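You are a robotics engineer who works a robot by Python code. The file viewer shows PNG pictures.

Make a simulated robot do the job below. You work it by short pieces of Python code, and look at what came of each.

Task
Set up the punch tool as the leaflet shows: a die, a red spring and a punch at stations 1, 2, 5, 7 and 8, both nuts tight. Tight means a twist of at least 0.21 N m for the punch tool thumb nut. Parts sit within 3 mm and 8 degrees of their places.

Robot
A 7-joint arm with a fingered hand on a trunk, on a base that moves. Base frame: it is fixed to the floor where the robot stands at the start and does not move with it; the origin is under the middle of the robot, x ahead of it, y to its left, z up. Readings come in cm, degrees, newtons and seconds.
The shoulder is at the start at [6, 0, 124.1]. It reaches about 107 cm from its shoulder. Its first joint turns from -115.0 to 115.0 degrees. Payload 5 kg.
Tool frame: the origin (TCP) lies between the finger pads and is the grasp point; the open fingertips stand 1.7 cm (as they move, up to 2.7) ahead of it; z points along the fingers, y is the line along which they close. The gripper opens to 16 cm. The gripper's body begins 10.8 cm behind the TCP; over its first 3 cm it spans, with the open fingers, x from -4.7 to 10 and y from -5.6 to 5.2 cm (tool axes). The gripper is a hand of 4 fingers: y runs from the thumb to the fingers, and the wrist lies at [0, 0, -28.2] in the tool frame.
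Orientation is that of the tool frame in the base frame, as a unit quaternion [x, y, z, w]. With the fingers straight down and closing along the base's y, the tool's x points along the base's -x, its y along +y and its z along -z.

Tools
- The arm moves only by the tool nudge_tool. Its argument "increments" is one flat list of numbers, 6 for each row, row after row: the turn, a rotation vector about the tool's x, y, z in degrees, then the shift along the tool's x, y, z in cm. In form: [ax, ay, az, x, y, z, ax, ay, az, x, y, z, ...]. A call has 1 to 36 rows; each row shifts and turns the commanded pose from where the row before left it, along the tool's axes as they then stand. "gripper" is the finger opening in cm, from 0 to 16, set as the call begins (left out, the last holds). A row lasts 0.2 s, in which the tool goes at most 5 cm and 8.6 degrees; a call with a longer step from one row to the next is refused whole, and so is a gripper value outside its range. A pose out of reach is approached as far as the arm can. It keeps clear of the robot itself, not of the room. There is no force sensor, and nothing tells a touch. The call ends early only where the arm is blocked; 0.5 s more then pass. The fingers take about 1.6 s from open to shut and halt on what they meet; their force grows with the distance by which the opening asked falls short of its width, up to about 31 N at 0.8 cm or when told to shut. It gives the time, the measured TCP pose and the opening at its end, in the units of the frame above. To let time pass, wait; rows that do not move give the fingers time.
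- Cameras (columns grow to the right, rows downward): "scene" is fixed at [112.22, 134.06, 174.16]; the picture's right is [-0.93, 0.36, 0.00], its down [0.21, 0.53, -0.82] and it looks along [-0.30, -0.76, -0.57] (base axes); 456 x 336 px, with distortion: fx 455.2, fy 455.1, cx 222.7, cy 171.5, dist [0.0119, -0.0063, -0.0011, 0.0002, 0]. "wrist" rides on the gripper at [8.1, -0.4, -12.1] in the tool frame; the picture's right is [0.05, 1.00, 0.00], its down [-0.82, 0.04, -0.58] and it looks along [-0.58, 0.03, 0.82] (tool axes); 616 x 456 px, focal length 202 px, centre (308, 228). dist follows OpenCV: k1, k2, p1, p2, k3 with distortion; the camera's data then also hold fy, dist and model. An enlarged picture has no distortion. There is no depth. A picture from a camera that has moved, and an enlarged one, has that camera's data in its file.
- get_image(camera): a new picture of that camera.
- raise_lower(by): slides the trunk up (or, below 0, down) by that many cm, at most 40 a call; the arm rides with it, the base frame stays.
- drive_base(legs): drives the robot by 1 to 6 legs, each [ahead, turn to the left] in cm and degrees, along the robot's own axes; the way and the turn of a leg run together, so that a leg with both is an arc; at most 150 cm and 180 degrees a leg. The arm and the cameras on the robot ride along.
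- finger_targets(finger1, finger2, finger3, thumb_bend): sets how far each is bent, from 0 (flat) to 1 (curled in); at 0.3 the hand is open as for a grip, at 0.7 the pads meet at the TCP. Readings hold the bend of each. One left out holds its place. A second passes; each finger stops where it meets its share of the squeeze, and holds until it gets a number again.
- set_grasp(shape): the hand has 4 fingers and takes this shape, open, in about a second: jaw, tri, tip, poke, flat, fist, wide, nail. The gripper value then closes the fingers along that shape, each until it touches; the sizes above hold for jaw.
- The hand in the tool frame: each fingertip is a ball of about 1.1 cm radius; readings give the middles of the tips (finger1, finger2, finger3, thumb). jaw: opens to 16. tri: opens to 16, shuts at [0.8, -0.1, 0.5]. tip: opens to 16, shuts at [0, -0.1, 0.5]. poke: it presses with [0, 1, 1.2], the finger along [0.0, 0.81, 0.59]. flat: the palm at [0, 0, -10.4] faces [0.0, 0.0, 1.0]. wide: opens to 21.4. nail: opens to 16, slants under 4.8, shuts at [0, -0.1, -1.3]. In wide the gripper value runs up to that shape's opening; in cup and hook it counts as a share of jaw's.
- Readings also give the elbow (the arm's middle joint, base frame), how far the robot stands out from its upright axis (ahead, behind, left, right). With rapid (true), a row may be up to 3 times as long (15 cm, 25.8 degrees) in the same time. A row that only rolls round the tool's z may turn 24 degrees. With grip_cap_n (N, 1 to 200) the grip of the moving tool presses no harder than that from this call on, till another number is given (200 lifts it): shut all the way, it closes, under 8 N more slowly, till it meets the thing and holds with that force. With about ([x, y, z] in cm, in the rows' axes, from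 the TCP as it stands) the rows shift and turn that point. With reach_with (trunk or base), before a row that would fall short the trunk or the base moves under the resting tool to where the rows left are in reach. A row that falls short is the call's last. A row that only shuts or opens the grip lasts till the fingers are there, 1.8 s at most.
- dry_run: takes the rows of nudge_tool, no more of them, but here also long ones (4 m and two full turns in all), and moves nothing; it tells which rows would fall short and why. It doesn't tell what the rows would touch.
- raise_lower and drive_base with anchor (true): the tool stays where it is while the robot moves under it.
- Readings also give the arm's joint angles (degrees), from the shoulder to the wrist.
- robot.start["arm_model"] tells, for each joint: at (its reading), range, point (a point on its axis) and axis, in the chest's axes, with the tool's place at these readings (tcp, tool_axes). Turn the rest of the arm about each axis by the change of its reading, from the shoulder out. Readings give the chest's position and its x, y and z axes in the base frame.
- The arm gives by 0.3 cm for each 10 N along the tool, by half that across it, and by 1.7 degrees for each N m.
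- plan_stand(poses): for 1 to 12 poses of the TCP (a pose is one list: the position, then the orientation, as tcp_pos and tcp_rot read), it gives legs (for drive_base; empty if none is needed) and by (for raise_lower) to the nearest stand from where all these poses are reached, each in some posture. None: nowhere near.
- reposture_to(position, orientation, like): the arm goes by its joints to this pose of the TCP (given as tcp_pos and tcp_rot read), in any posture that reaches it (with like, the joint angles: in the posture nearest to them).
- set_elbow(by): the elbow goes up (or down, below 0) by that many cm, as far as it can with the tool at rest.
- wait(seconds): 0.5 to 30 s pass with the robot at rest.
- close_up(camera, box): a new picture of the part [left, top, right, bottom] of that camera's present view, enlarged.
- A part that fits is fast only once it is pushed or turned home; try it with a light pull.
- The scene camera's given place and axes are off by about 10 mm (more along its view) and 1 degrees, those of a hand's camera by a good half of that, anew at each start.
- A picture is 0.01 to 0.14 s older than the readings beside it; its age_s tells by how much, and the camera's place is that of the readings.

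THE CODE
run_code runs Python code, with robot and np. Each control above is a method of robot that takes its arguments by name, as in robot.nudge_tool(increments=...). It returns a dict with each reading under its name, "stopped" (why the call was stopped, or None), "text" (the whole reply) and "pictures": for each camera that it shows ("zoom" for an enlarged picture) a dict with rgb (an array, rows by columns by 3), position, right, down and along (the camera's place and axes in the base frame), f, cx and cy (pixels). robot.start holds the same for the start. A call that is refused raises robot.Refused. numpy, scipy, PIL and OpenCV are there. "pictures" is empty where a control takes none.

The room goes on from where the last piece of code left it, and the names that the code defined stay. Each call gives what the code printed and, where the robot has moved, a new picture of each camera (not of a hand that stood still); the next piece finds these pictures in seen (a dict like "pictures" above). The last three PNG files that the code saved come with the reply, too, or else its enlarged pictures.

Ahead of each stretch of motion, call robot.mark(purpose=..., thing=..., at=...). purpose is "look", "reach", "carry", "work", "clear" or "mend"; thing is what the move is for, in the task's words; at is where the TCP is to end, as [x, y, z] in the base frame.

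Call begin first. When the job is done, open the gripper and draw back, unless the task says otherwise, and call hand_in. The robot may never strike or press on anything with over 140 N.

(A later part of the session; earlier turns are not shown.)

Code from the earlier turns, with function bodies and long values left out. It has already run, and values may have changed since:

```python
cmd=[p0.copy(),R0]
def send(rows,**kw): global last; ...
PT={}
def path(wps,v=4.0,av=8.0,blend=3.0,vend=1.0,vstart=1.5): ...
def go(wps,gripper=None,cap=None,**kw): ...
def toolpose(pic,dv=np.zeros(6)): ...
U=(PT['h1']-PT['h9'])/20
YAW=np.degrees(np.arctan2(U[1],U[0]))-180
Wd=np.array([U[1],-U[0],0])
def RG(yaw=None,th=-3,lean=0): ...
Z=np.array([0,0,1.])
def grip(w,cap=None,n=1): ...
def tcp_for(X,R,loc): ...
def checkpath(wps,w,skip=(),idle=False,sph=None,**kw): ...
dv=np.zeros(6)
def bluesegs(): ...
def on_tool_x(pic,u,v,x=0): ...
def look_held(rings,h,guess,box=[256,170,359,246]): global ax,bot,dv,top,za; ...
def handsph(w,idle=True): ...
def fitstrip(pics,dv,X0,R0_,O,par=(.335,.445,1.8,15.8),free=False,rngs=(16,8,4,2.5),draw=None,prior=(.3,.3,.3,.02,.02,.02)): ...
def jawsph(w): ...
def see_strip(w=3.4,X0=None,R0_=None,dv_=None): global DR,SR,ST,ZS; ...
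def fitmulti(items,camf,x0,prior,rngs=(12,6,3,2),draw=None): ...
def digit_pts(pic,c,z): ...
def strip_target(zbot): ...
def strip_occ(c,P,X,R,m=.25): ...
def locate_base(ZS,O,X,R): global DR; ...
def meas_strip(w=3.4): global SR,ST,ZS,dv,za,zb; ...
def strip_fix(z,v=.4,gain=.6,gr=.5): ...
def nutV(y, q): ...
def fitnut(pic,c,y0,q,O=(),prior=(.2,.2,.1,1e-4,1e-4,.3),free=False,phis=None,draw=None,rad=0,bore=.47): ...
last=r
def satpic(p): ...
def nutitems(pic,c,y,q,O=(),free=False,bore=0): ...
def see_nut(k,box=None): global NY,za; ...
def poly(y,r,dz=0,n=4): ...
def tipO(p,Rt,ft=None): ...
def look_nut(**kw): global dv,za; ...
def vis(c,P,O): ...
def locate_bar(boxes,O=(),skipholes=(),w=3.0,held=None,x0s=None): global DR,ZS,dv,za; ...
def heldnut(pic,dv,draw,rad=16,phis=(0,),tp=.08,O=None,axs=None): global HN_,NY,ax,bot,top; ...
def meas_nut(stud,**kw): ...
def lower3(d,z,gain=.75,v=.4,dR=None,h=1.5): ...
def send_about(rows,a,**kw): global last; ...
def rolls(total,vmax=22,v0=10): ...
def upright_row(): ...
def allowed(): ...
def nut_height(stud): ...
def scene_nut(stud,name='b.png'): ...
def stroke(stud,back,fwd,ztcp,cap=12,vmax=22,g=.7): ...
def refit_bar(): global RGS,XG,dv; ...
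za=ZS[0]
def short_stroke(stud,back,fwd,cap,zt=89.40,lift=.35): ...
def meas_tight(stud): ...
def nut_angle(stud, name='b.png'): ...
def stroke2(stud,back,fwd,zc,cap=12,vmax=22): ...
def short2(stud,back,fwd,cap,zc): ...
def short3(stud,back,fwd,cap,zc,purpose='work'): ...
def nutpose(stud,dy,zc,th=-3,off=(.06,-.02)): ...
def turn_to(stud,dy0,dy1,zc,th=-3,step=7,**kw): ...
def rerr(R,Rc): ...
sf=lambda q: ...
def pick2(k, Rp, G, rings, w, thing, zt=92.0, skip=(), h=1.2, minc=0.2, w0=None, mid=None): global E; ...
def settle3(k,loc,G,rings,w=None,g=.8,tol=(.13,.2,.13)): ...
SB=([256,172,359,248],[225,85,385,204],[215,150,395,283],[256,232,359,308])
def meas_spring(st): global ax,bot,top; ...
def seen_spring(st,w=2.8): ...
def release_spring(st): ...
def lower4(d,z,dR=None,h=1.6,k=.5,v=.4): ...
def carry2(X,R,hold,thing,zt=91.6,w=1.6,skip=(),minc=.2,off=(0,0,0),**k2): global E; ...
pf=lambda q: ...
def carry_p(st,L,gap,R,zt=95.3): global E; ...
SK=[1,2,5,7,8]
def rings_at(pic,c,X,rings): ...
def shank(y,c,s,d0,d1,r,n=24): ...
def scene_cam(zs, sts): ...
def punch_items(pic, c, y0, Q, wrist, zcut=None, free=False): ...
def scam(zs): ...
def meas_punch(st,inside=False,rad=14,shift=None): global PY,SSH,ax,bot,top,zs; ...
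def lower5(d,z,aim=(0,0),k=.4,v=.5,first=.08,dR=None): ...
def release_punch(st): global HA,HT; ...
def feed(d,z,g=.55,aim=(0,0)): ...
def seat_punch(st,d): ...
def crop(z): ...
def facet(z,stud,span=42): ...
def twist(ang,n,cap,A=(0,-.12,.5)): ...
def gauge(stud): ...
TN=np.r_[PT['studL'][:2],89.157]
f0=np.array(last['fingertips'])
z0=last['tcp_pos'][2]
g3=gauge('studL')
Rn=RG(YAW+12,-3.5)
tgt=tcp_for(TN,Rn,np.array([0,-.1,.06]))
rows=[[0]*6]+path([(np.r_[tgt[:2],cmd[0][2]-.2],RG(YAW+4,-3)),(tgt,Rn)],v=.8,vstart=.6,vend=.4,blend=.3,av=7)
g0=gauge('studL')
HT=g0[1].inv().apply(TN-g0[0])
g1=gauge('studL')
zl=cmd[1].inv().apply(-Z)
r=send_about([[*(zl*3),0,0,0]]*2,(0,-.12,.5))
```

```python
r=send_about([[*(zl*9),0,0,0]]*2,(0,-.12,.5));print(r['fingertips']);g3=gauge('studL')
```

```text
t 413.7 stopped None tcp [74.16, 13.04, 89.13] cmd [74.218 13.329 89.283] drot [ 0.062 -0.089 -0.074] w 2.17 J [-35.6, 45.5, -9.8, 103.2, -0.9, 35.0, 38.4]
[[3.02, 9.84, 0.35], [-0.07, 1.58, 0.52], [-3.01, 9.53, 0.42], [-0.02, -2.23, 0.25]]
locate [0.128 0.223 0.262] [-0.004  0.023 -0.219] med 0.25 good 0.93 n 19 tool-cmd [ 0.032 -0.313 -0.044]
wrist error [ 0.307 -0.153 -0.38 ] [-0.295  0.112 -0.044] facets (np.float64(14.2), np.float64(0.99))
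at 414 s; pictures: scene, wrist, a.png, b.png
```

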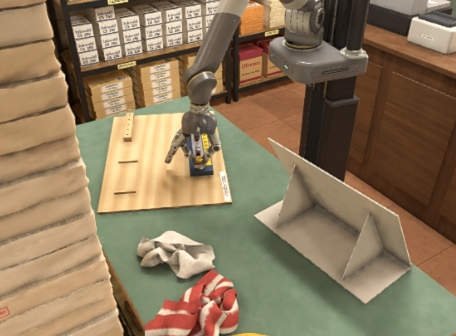

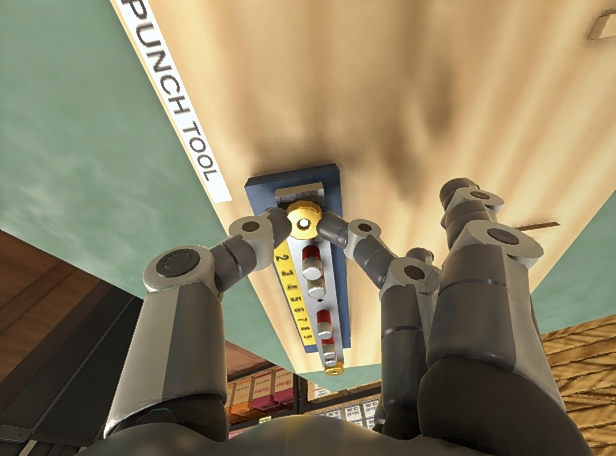

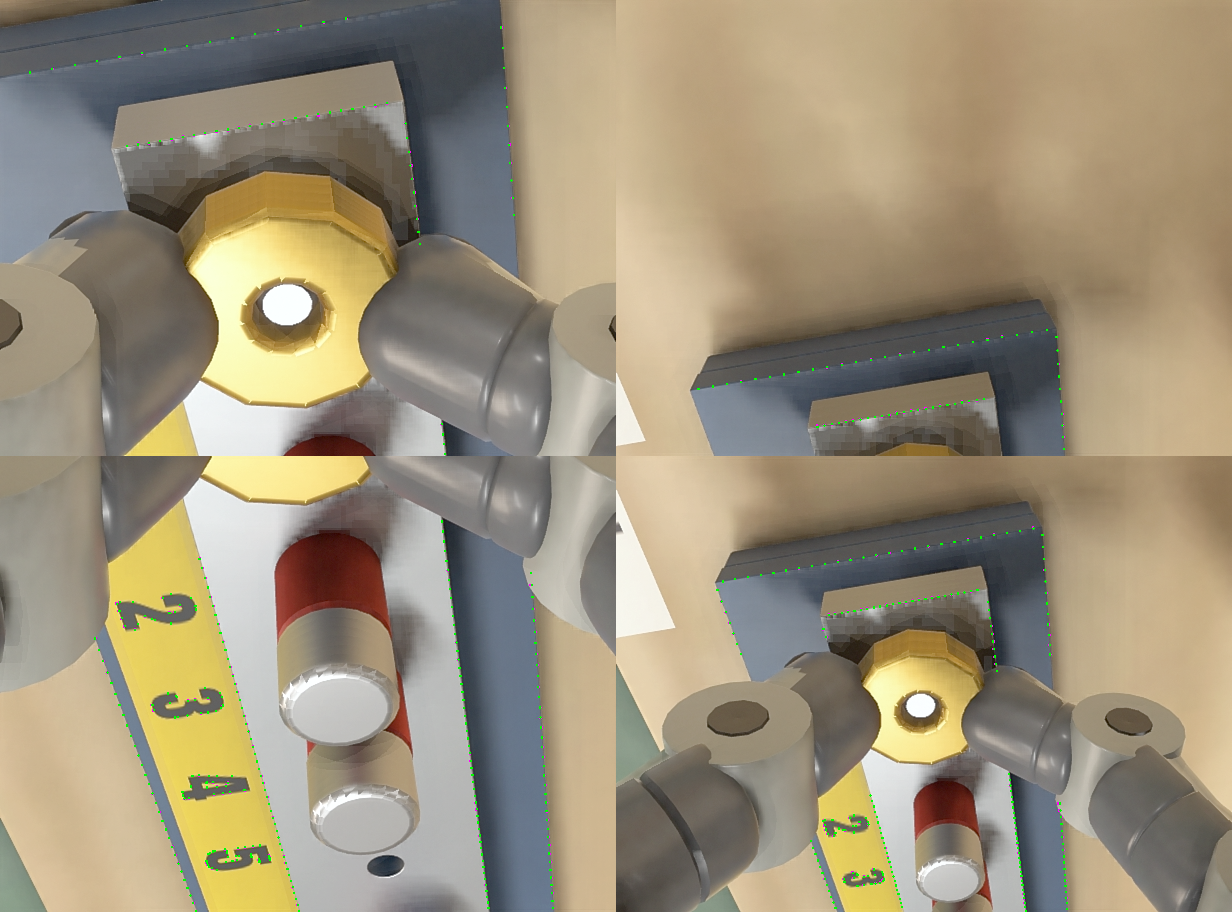

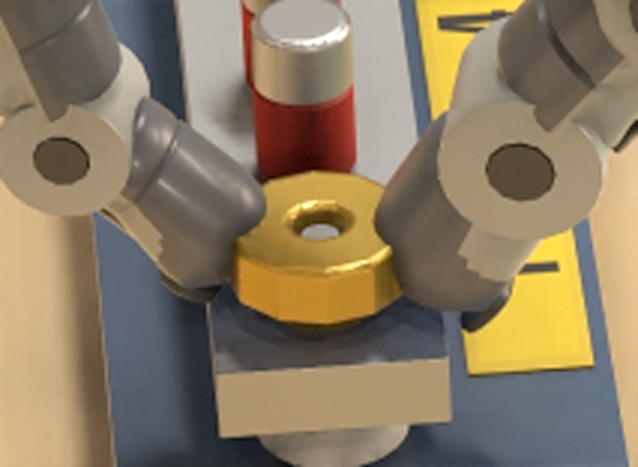

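```python
robot.mark(purpose='clear',thing='thumb nut',at=list(cmd[0]));grip(4.2);gL=gauge('studL')
E=np.array([.25,-.1,-.07]);Rn=RG(YAW+11,-3.5);TN=np.r_[PT['studR'][:2],89.157];GN3=np.array([0,-.12,.06]);tgt=tcp_for(TN,Rn,GN3);up=cmd[0].copy();up[2]=94.3
wps=[(up,cmd[1]),(np.r_[tgt[:2],94.3],Rn),(tgt+1.6*Z,Rn)]
c=checkpath(wps,4.2,skip=('studL','studR'),idle=False);assert c[0]>.25
robot.mark(purpose='reach',thing='thumb nut',at=list(tgt));r=go(wps)
locate_bar(SB,held=(np.array([0,-.1,1.66]),np.array([0,0,-1.]),1.3,1.5),w=4.2,skipholes=SK);p,Rt=toolpose(za,dv);loc=Rt.inv().apply(TN-p);print(loc);assert np.abs(loc-[0,-.1,1.66]).max()<.55
dd=cmd[1].apply((loc-GN3)*[.5,.6,1]);t=cmd[0]+dd
go([(np.r_[t[:2],cmd[0][2]+.4*dd[2]],cmd[1]),(t,cmd[1])],v=.8,vstart=.6,vend=.5,blend=.3)
HT=GN3.copy();HA=cmd[1].inv().apply(Z);g0=gauge('studR');print('nut in tool',g0[1].inv().apply(TN-g0[0]))
```

```text
t 415.2 stopped None tcp [74.33, 13.19, 89.2] cmd [74.218 13.329 89.283] drot [-0.099 -0.05  -0.133] w 4.04 J [-35.8, 45.6, -9.9, 103.1, -0.8, 34.7, 38.7]
[[3.02, 12.39, -1.47], [0.08, 3.15, 0.72], [-2.98, 12.35, -1.36], [0.01, -3.31, 0.37]] [0.02, 0.6, 0.02, 0.6]
locate [ 0.082  0.01  -0.011] [ 0.083  0.05  -0.017] med 0.20 good 0.96 n 19 tool-cmd [ 0.104 -0.179 -0.122]
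wrist error [-0.154 -0.099 -0.174] [-0.146  0.147 -0.122] facets (np.float64(14.2), np.float64(0.98))
path clearance (0.36, 'onL', 0) every row is in reach
t 417.9 stopped None tcp [67.1, -13.86, 90.94] cmd [ 66.859 -13.696  90.894] drot [ 0.177  0.035 -0.01 ] w 4.07 J [3.2, 32.5, -0.3, 127.5, -3.5, 19.1, -6.9]
locate [ 0.094  0.202 -0.023] [-0.049 -0.026 -0.105] med 0.28 good 0.97 n 14 tool-cmd [ 0.249 -0.232 -0.045]
[ 0.13  -0.222  1.683]
t 418.8 stopped None tcp [67.06, -13.63, 89.45] cmd [ 66.901 -13.633  89.271] drot [ 0.177  0.035 -0.01 ] w 4.07 J [3.0, 34.8, -0.3, 127.1, -2.9, 16.9, -6.2]
locate [0.069 0.143 0.075] [0.078 0.004 0.022] med 0.29 good 0.98 n 14 tool-cmd [ 0.227 -0.167  0.13 ]
wrist error [0.22  0.118 0.011] [-0.102  0.263  0.13 ] facets (np.float64(18.7), np.float64(0.96))
nut in tool [ 0.003 -0.15   0.235]
at 419 s; pictures: scene, wrist, a.png, b.png
```

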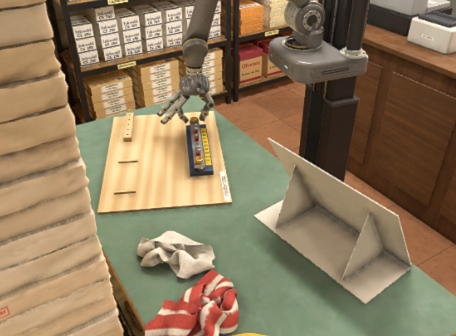

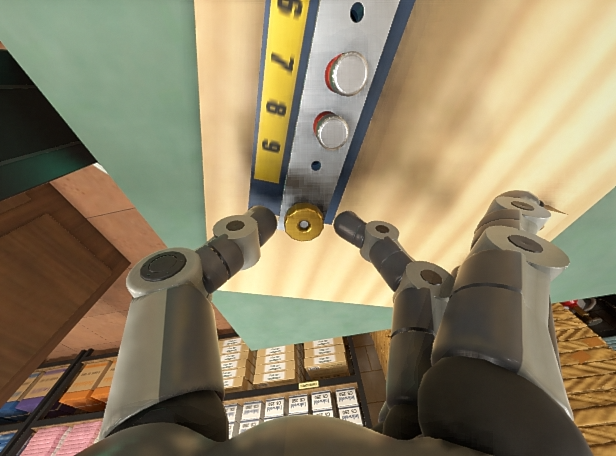

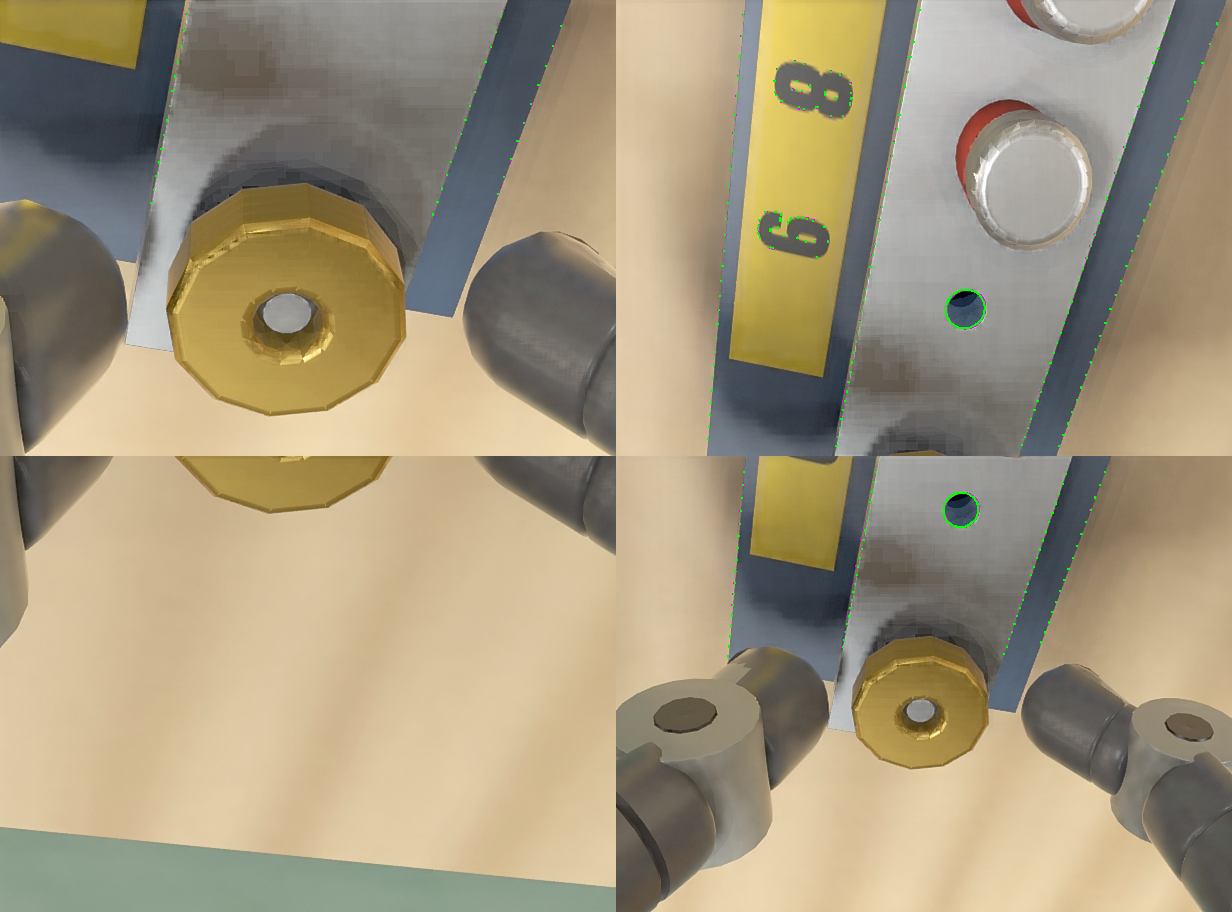

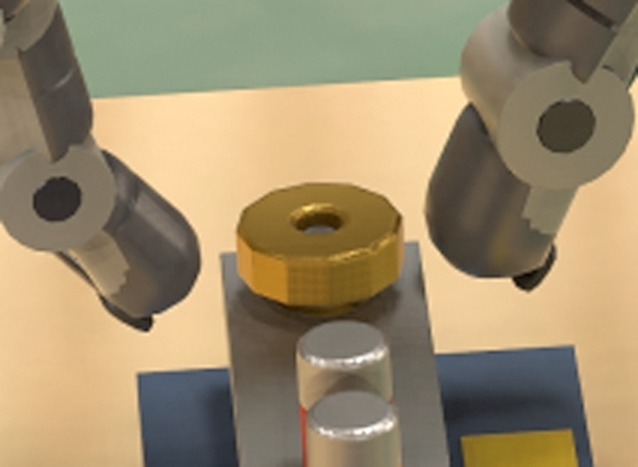

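```python
import inspect
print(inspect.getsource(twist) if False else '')
robot.mark(purpose='work',thing='thumb nut',at=[66.9,-13.65,89.12])
r=send([[0,0,0,0,-.02,.15]])
g0=gauge('studR'); print(g0[1].inv().apply(TN-g0[0])); print(cmd[0])
```

```text
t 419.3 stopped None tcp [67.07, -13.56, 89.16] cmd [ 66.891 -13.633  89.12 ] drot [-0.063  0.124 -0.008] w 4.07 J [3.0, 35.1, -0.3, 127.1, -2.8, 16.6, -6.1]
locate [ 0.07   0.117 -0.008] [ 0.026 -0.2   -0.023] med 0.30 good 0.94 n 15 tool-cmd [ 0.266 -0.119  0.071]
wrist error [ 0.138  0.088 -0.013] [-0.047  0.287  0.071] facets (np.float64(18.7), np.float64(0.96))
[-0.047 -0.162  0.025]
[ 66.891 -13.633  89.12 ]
at 419 s; pictures: scene, wrist, a.png, b.png
```

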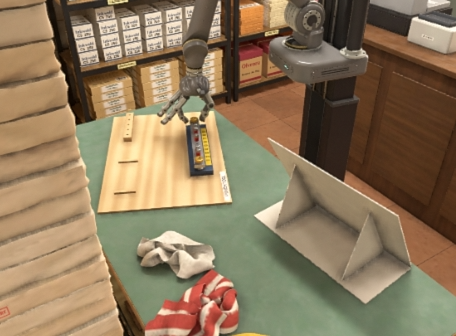

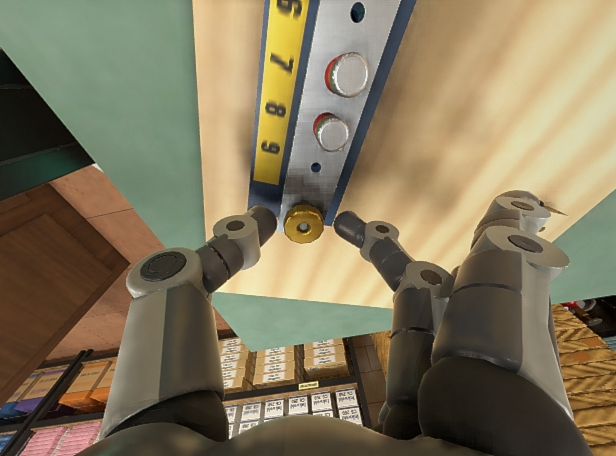

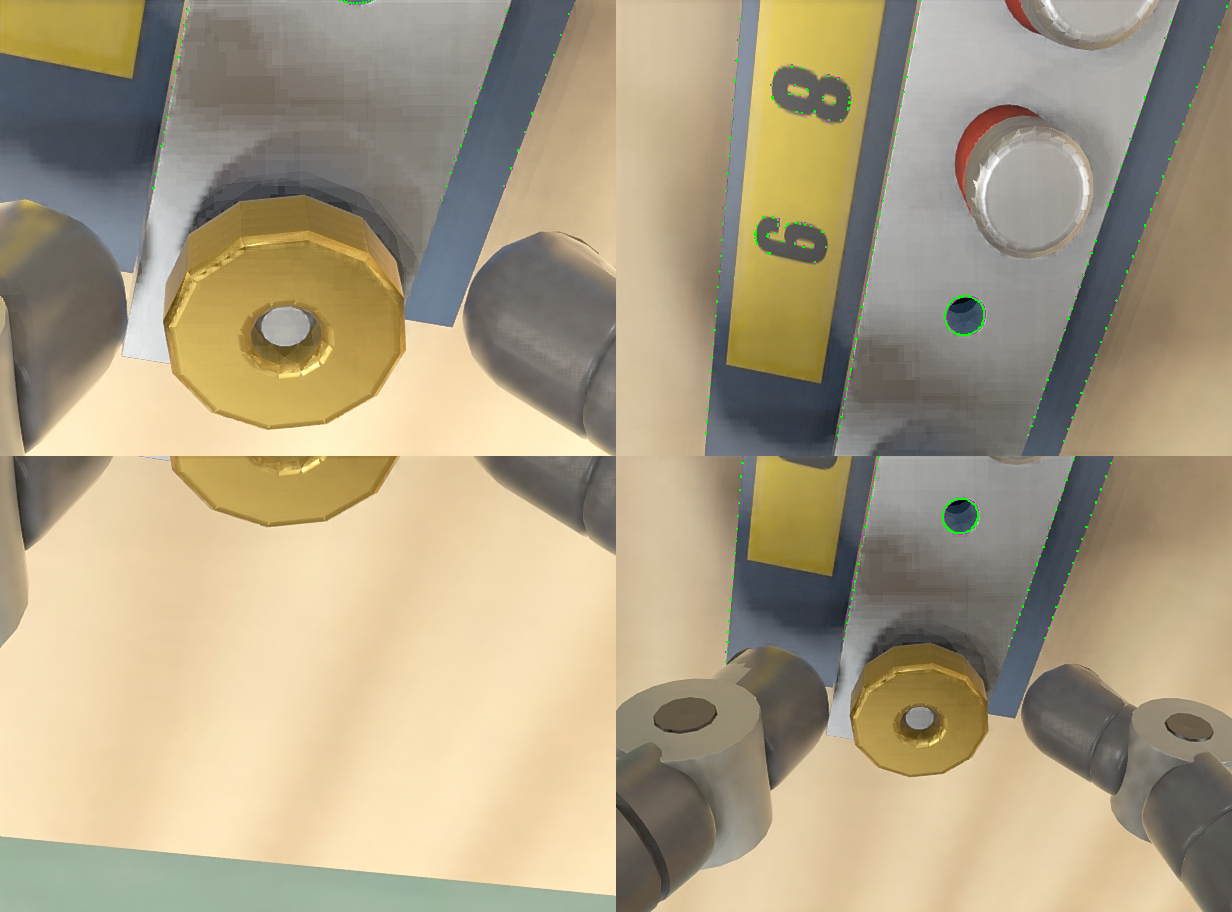

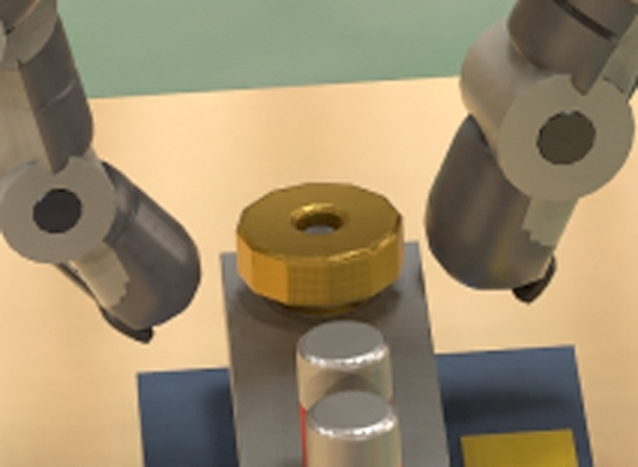

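```python
twist(24,3,200)
g1=gauge('studR'); print(g1[1].inv().apply(TN-g1[0]))
```

```text
t 421.4 stopped None tcp [67.71, -12.46, 89.39] cmd [ 66.88  -13.668  89.12 ] drot [-0.176  0.356 -0.805] w 1.73 J [-5.1, 35.2, -7.1, 126.4, 6.4, 17.8, 10.6]
[[2.98, 10.74, -0.18], [-0.03, 1.08, 0.35], [-3.02, 9.86, 0.26], [0.05, -1.55, 0.0]]
locate [-0.238 -0.518 -0.085] [-0.084  0.07  -0.119] med 0.24 good 0.95 n 16 tool-cmd [0.769 1.036 0.337]
wrist error [-0.706  0.322 -0.721] [1.2   0.475 0.337] facets (np.float64(17.2), np.float64(0.6))
[-1.329 -0.076  0.289]
at 421 s; pictures: scene, wrist, a.png, b.png
```

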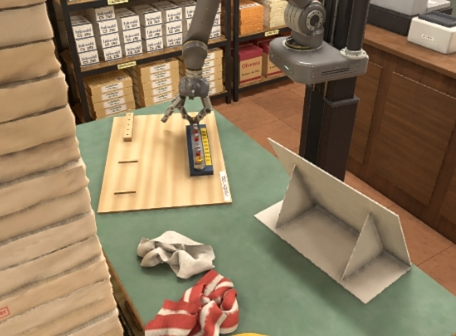

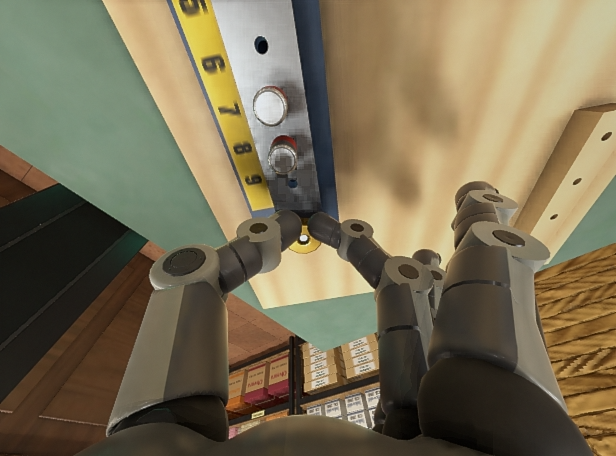

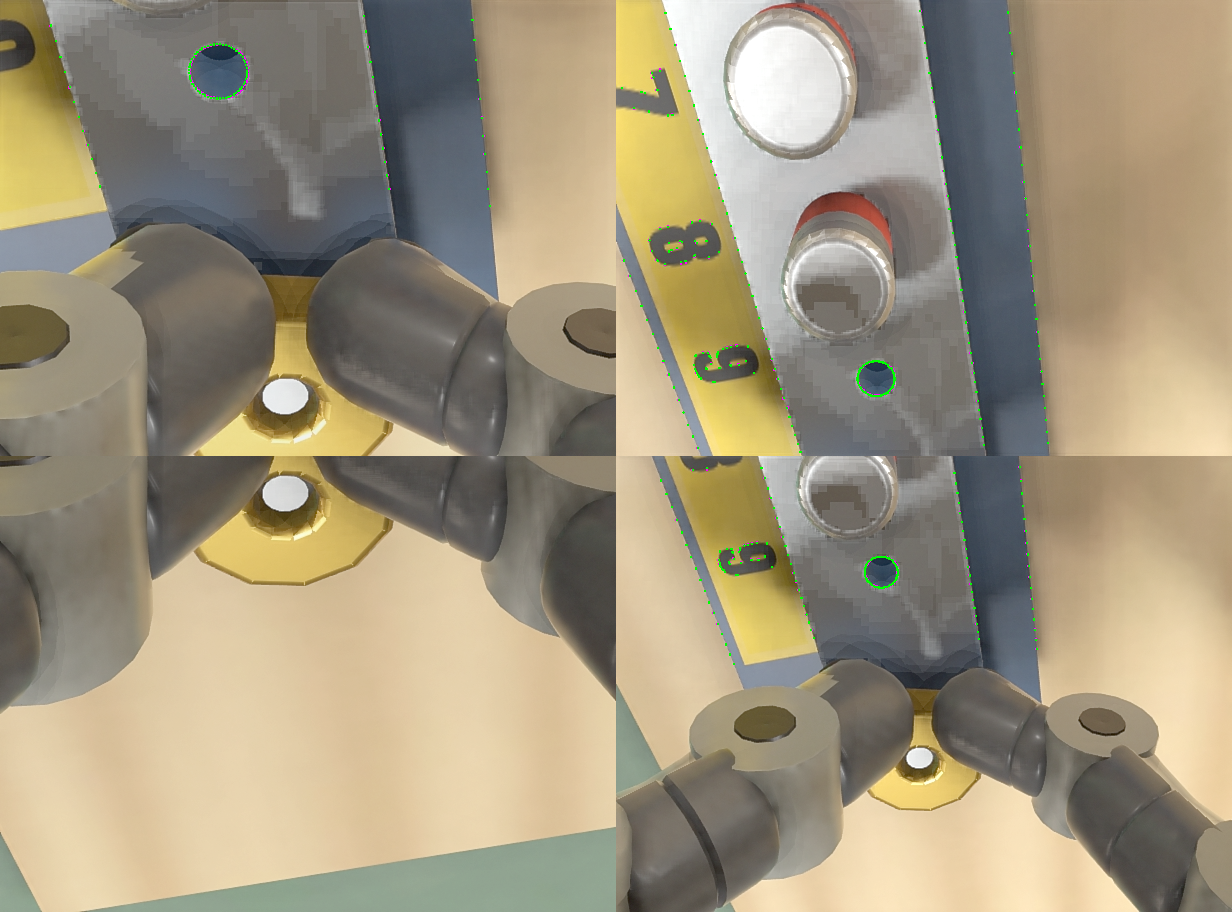

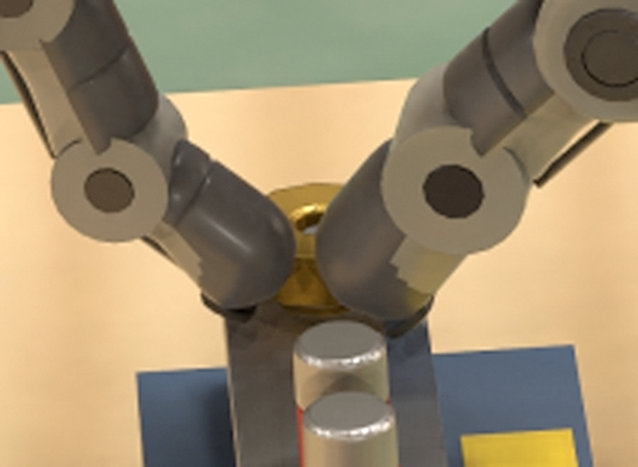

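```python
robot.mark(purpose='clear',thing='thumb nut',at=[float(x) for x in cmd[0]])
grip(4.2)
g2=gauge('studR'); print(g2[1].inv().apply(TN-g2[0]))
```

```text
t 422.9 stopped None tcp [67.02, -13.65, 89.11] cmd [ 66.88  -13.668  89.12 ] drot [ 0.021 -0.214 -0.154] w 4.24 J [-4.7, 35.6, -7.5, 126.9, 6.3, 17.2, 10.7]
[[3.03, 12.57, -1.5], [0.01, 3.25, 0.54], [-3.01, 12.29, -1.37], [0.03, -3.39, 0.42]] [0.01, 0.6, 0.03, 0.59]
locate [-0.114 -0.325 -0.033] [-0.057 -0.007 -0.015] med 0.21 good 0.97 n 16 tool-cmd [ 0.127 -0.059 -0.096]
wrist error [-0.452 -0.129 -0.225] [-0.024  0.138 -0.096] facets (np.float64(14.9), np.float64(0.96))
[-0.06   0.024 -0.131]
at 423 s; pictures: scene, wrist, a.png, b.png
```

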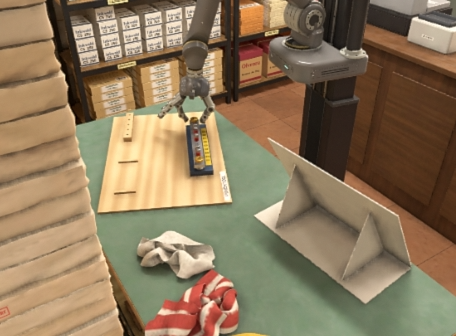

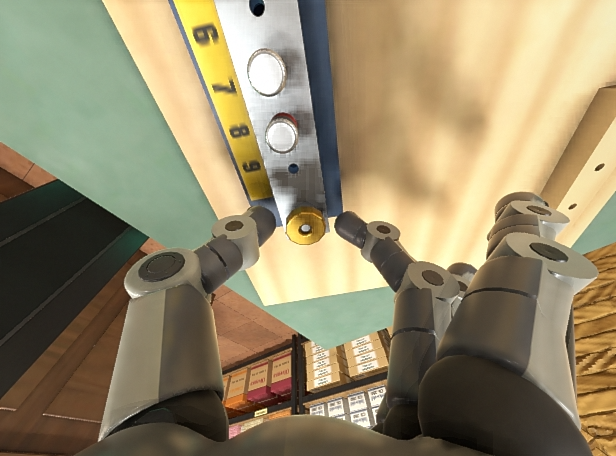

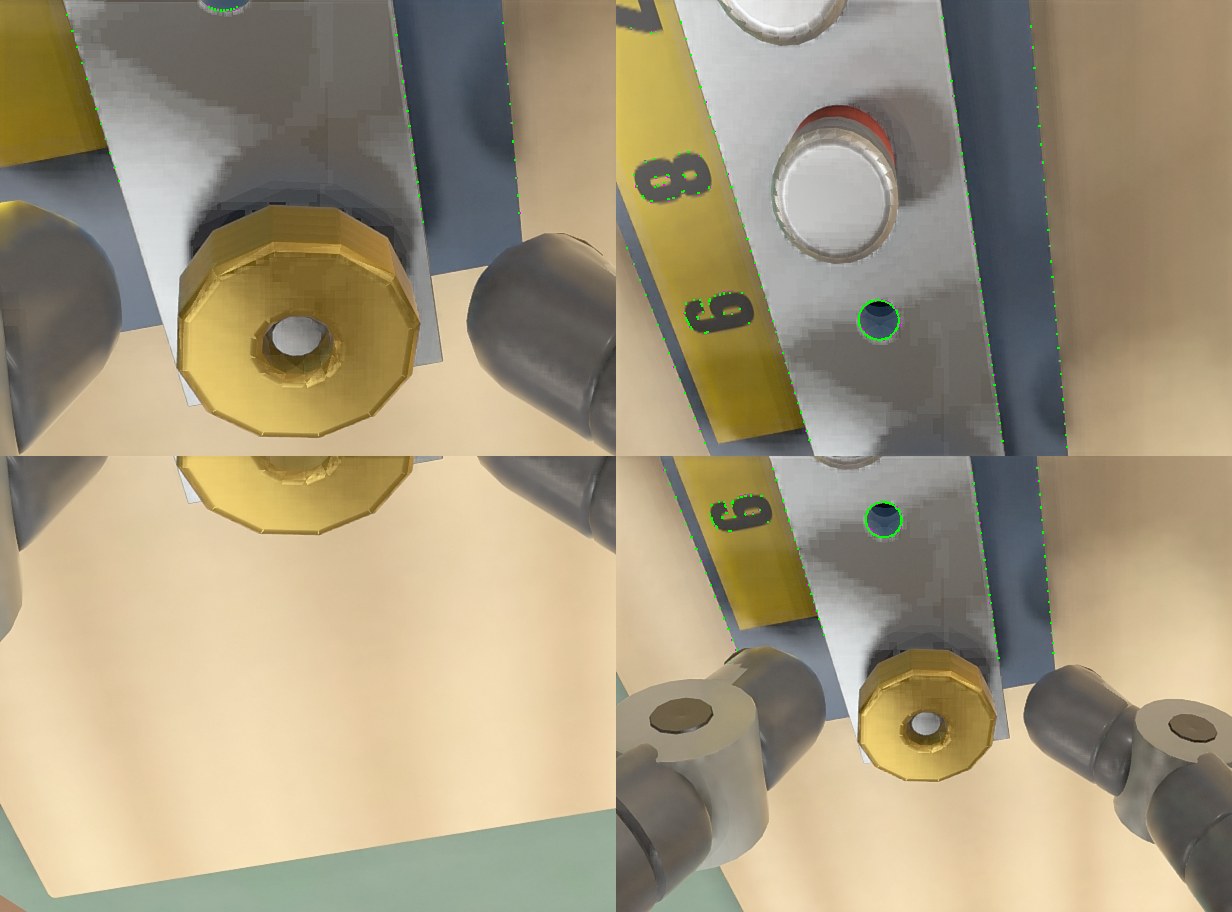

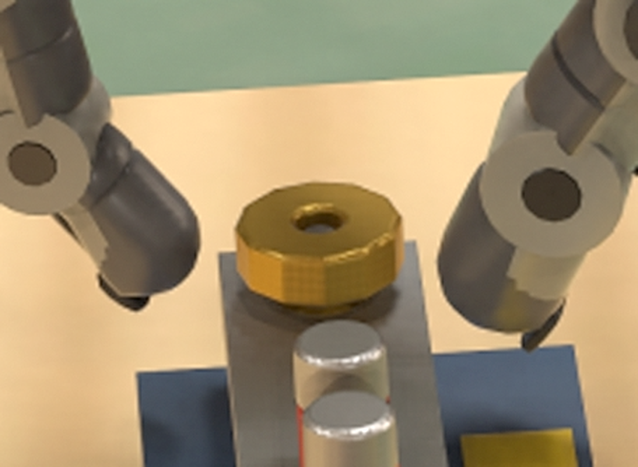

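```python
import inspect
print(cmd[0], cmd[1].as_quat())
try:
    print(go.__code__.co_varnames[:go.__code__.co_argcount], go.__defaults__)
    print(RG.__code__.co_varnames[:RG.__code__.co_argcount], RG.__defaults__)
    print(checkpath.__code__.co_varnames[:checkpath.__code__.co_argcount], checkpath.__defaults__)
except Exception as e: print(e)
print(YAW, U, Wd, TN)
print((RG(YAW-13,-3.5).inv()*cmd[1]).as_rotvec(degrees=True))
```

```text
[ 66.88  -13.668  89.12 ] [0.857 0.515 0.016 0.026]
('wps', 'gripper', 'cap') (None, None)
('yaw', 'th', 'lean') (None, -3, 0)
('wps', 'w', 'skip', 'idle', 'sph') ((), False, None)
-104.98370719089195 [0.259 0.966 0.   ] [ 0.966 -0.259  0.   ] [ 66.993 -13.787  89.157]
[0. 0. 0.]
at 423 s; pictures: none, as the robot has not moved
```

```python
R0=cmd[1]; p0=cmd[0].copy()
wps=[(p0+np.array([0,0,6.0]),R0),(p0+np.array([-2.0,-1.0,12.0]),R0),(p0+np.array([-7.0,-2.0,18.0]),R0)]
try:
    print(checkpath(wps,6.0))
except Exception as e: print('err',e)
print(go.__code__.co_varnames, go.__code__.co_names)
```

```text
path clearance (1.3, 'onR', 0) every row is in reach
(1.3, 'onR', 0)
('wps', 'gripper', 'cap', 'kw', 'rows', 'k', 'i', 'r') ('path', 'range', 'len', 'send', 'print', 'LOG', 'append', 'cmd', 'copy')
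at 423 s; pictures: scene, wrist
```

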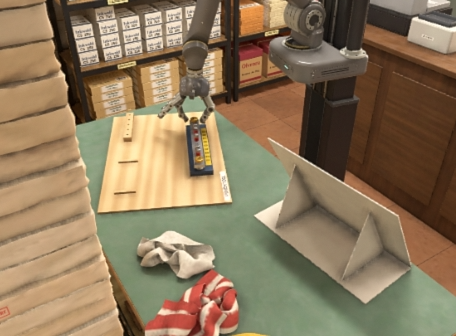

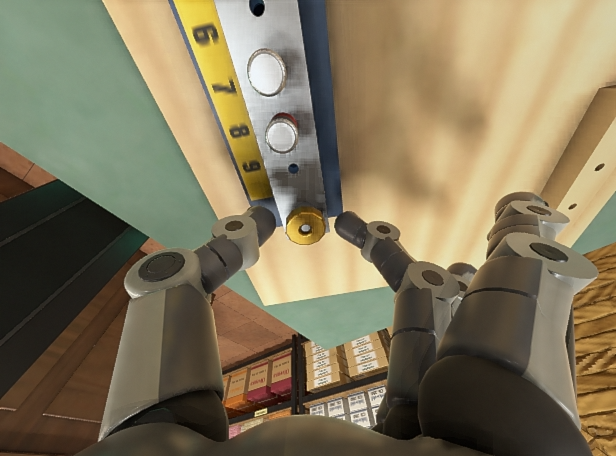

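```python
robot.mark(purpose='clear',thing='thumb nut',at=[float(x) for x in wps[-1][0]])
go(wps,gripper=7.0)
S=robot.close_up(camera='scene',box=[165,105,240,185])['pictures']['zoom']
from PIL import Image
Image.fromarray(S['rgb']).save('a.png')
```

```text
t 425.0 stopped None tcp [60.02, -15.83, 106.83] cmd [ 59.88  -15.668 107.12 ] drot [-0.195 -0.077 -0.15 ] w 6.93 J [-9.6, 3.3, -16.4, 136.7, -11.6, 42.7, 9.0]
at 425 s; pictures: scene, wrist, a.png
```

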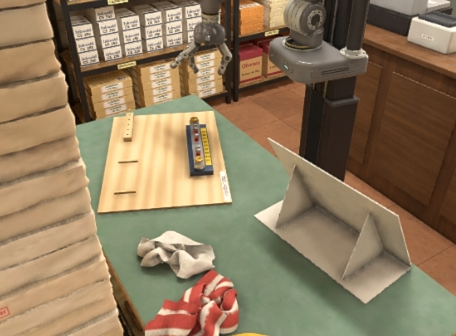

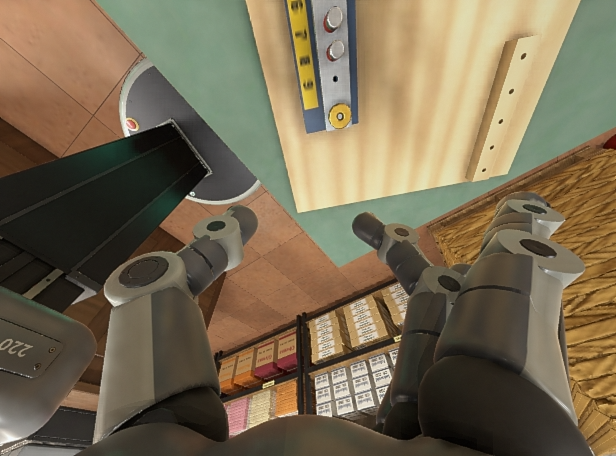

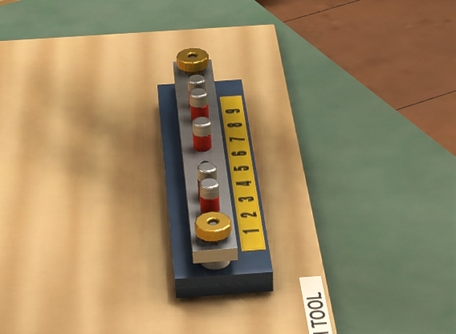

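Request:
hand_in()

```text
Handed in.
```

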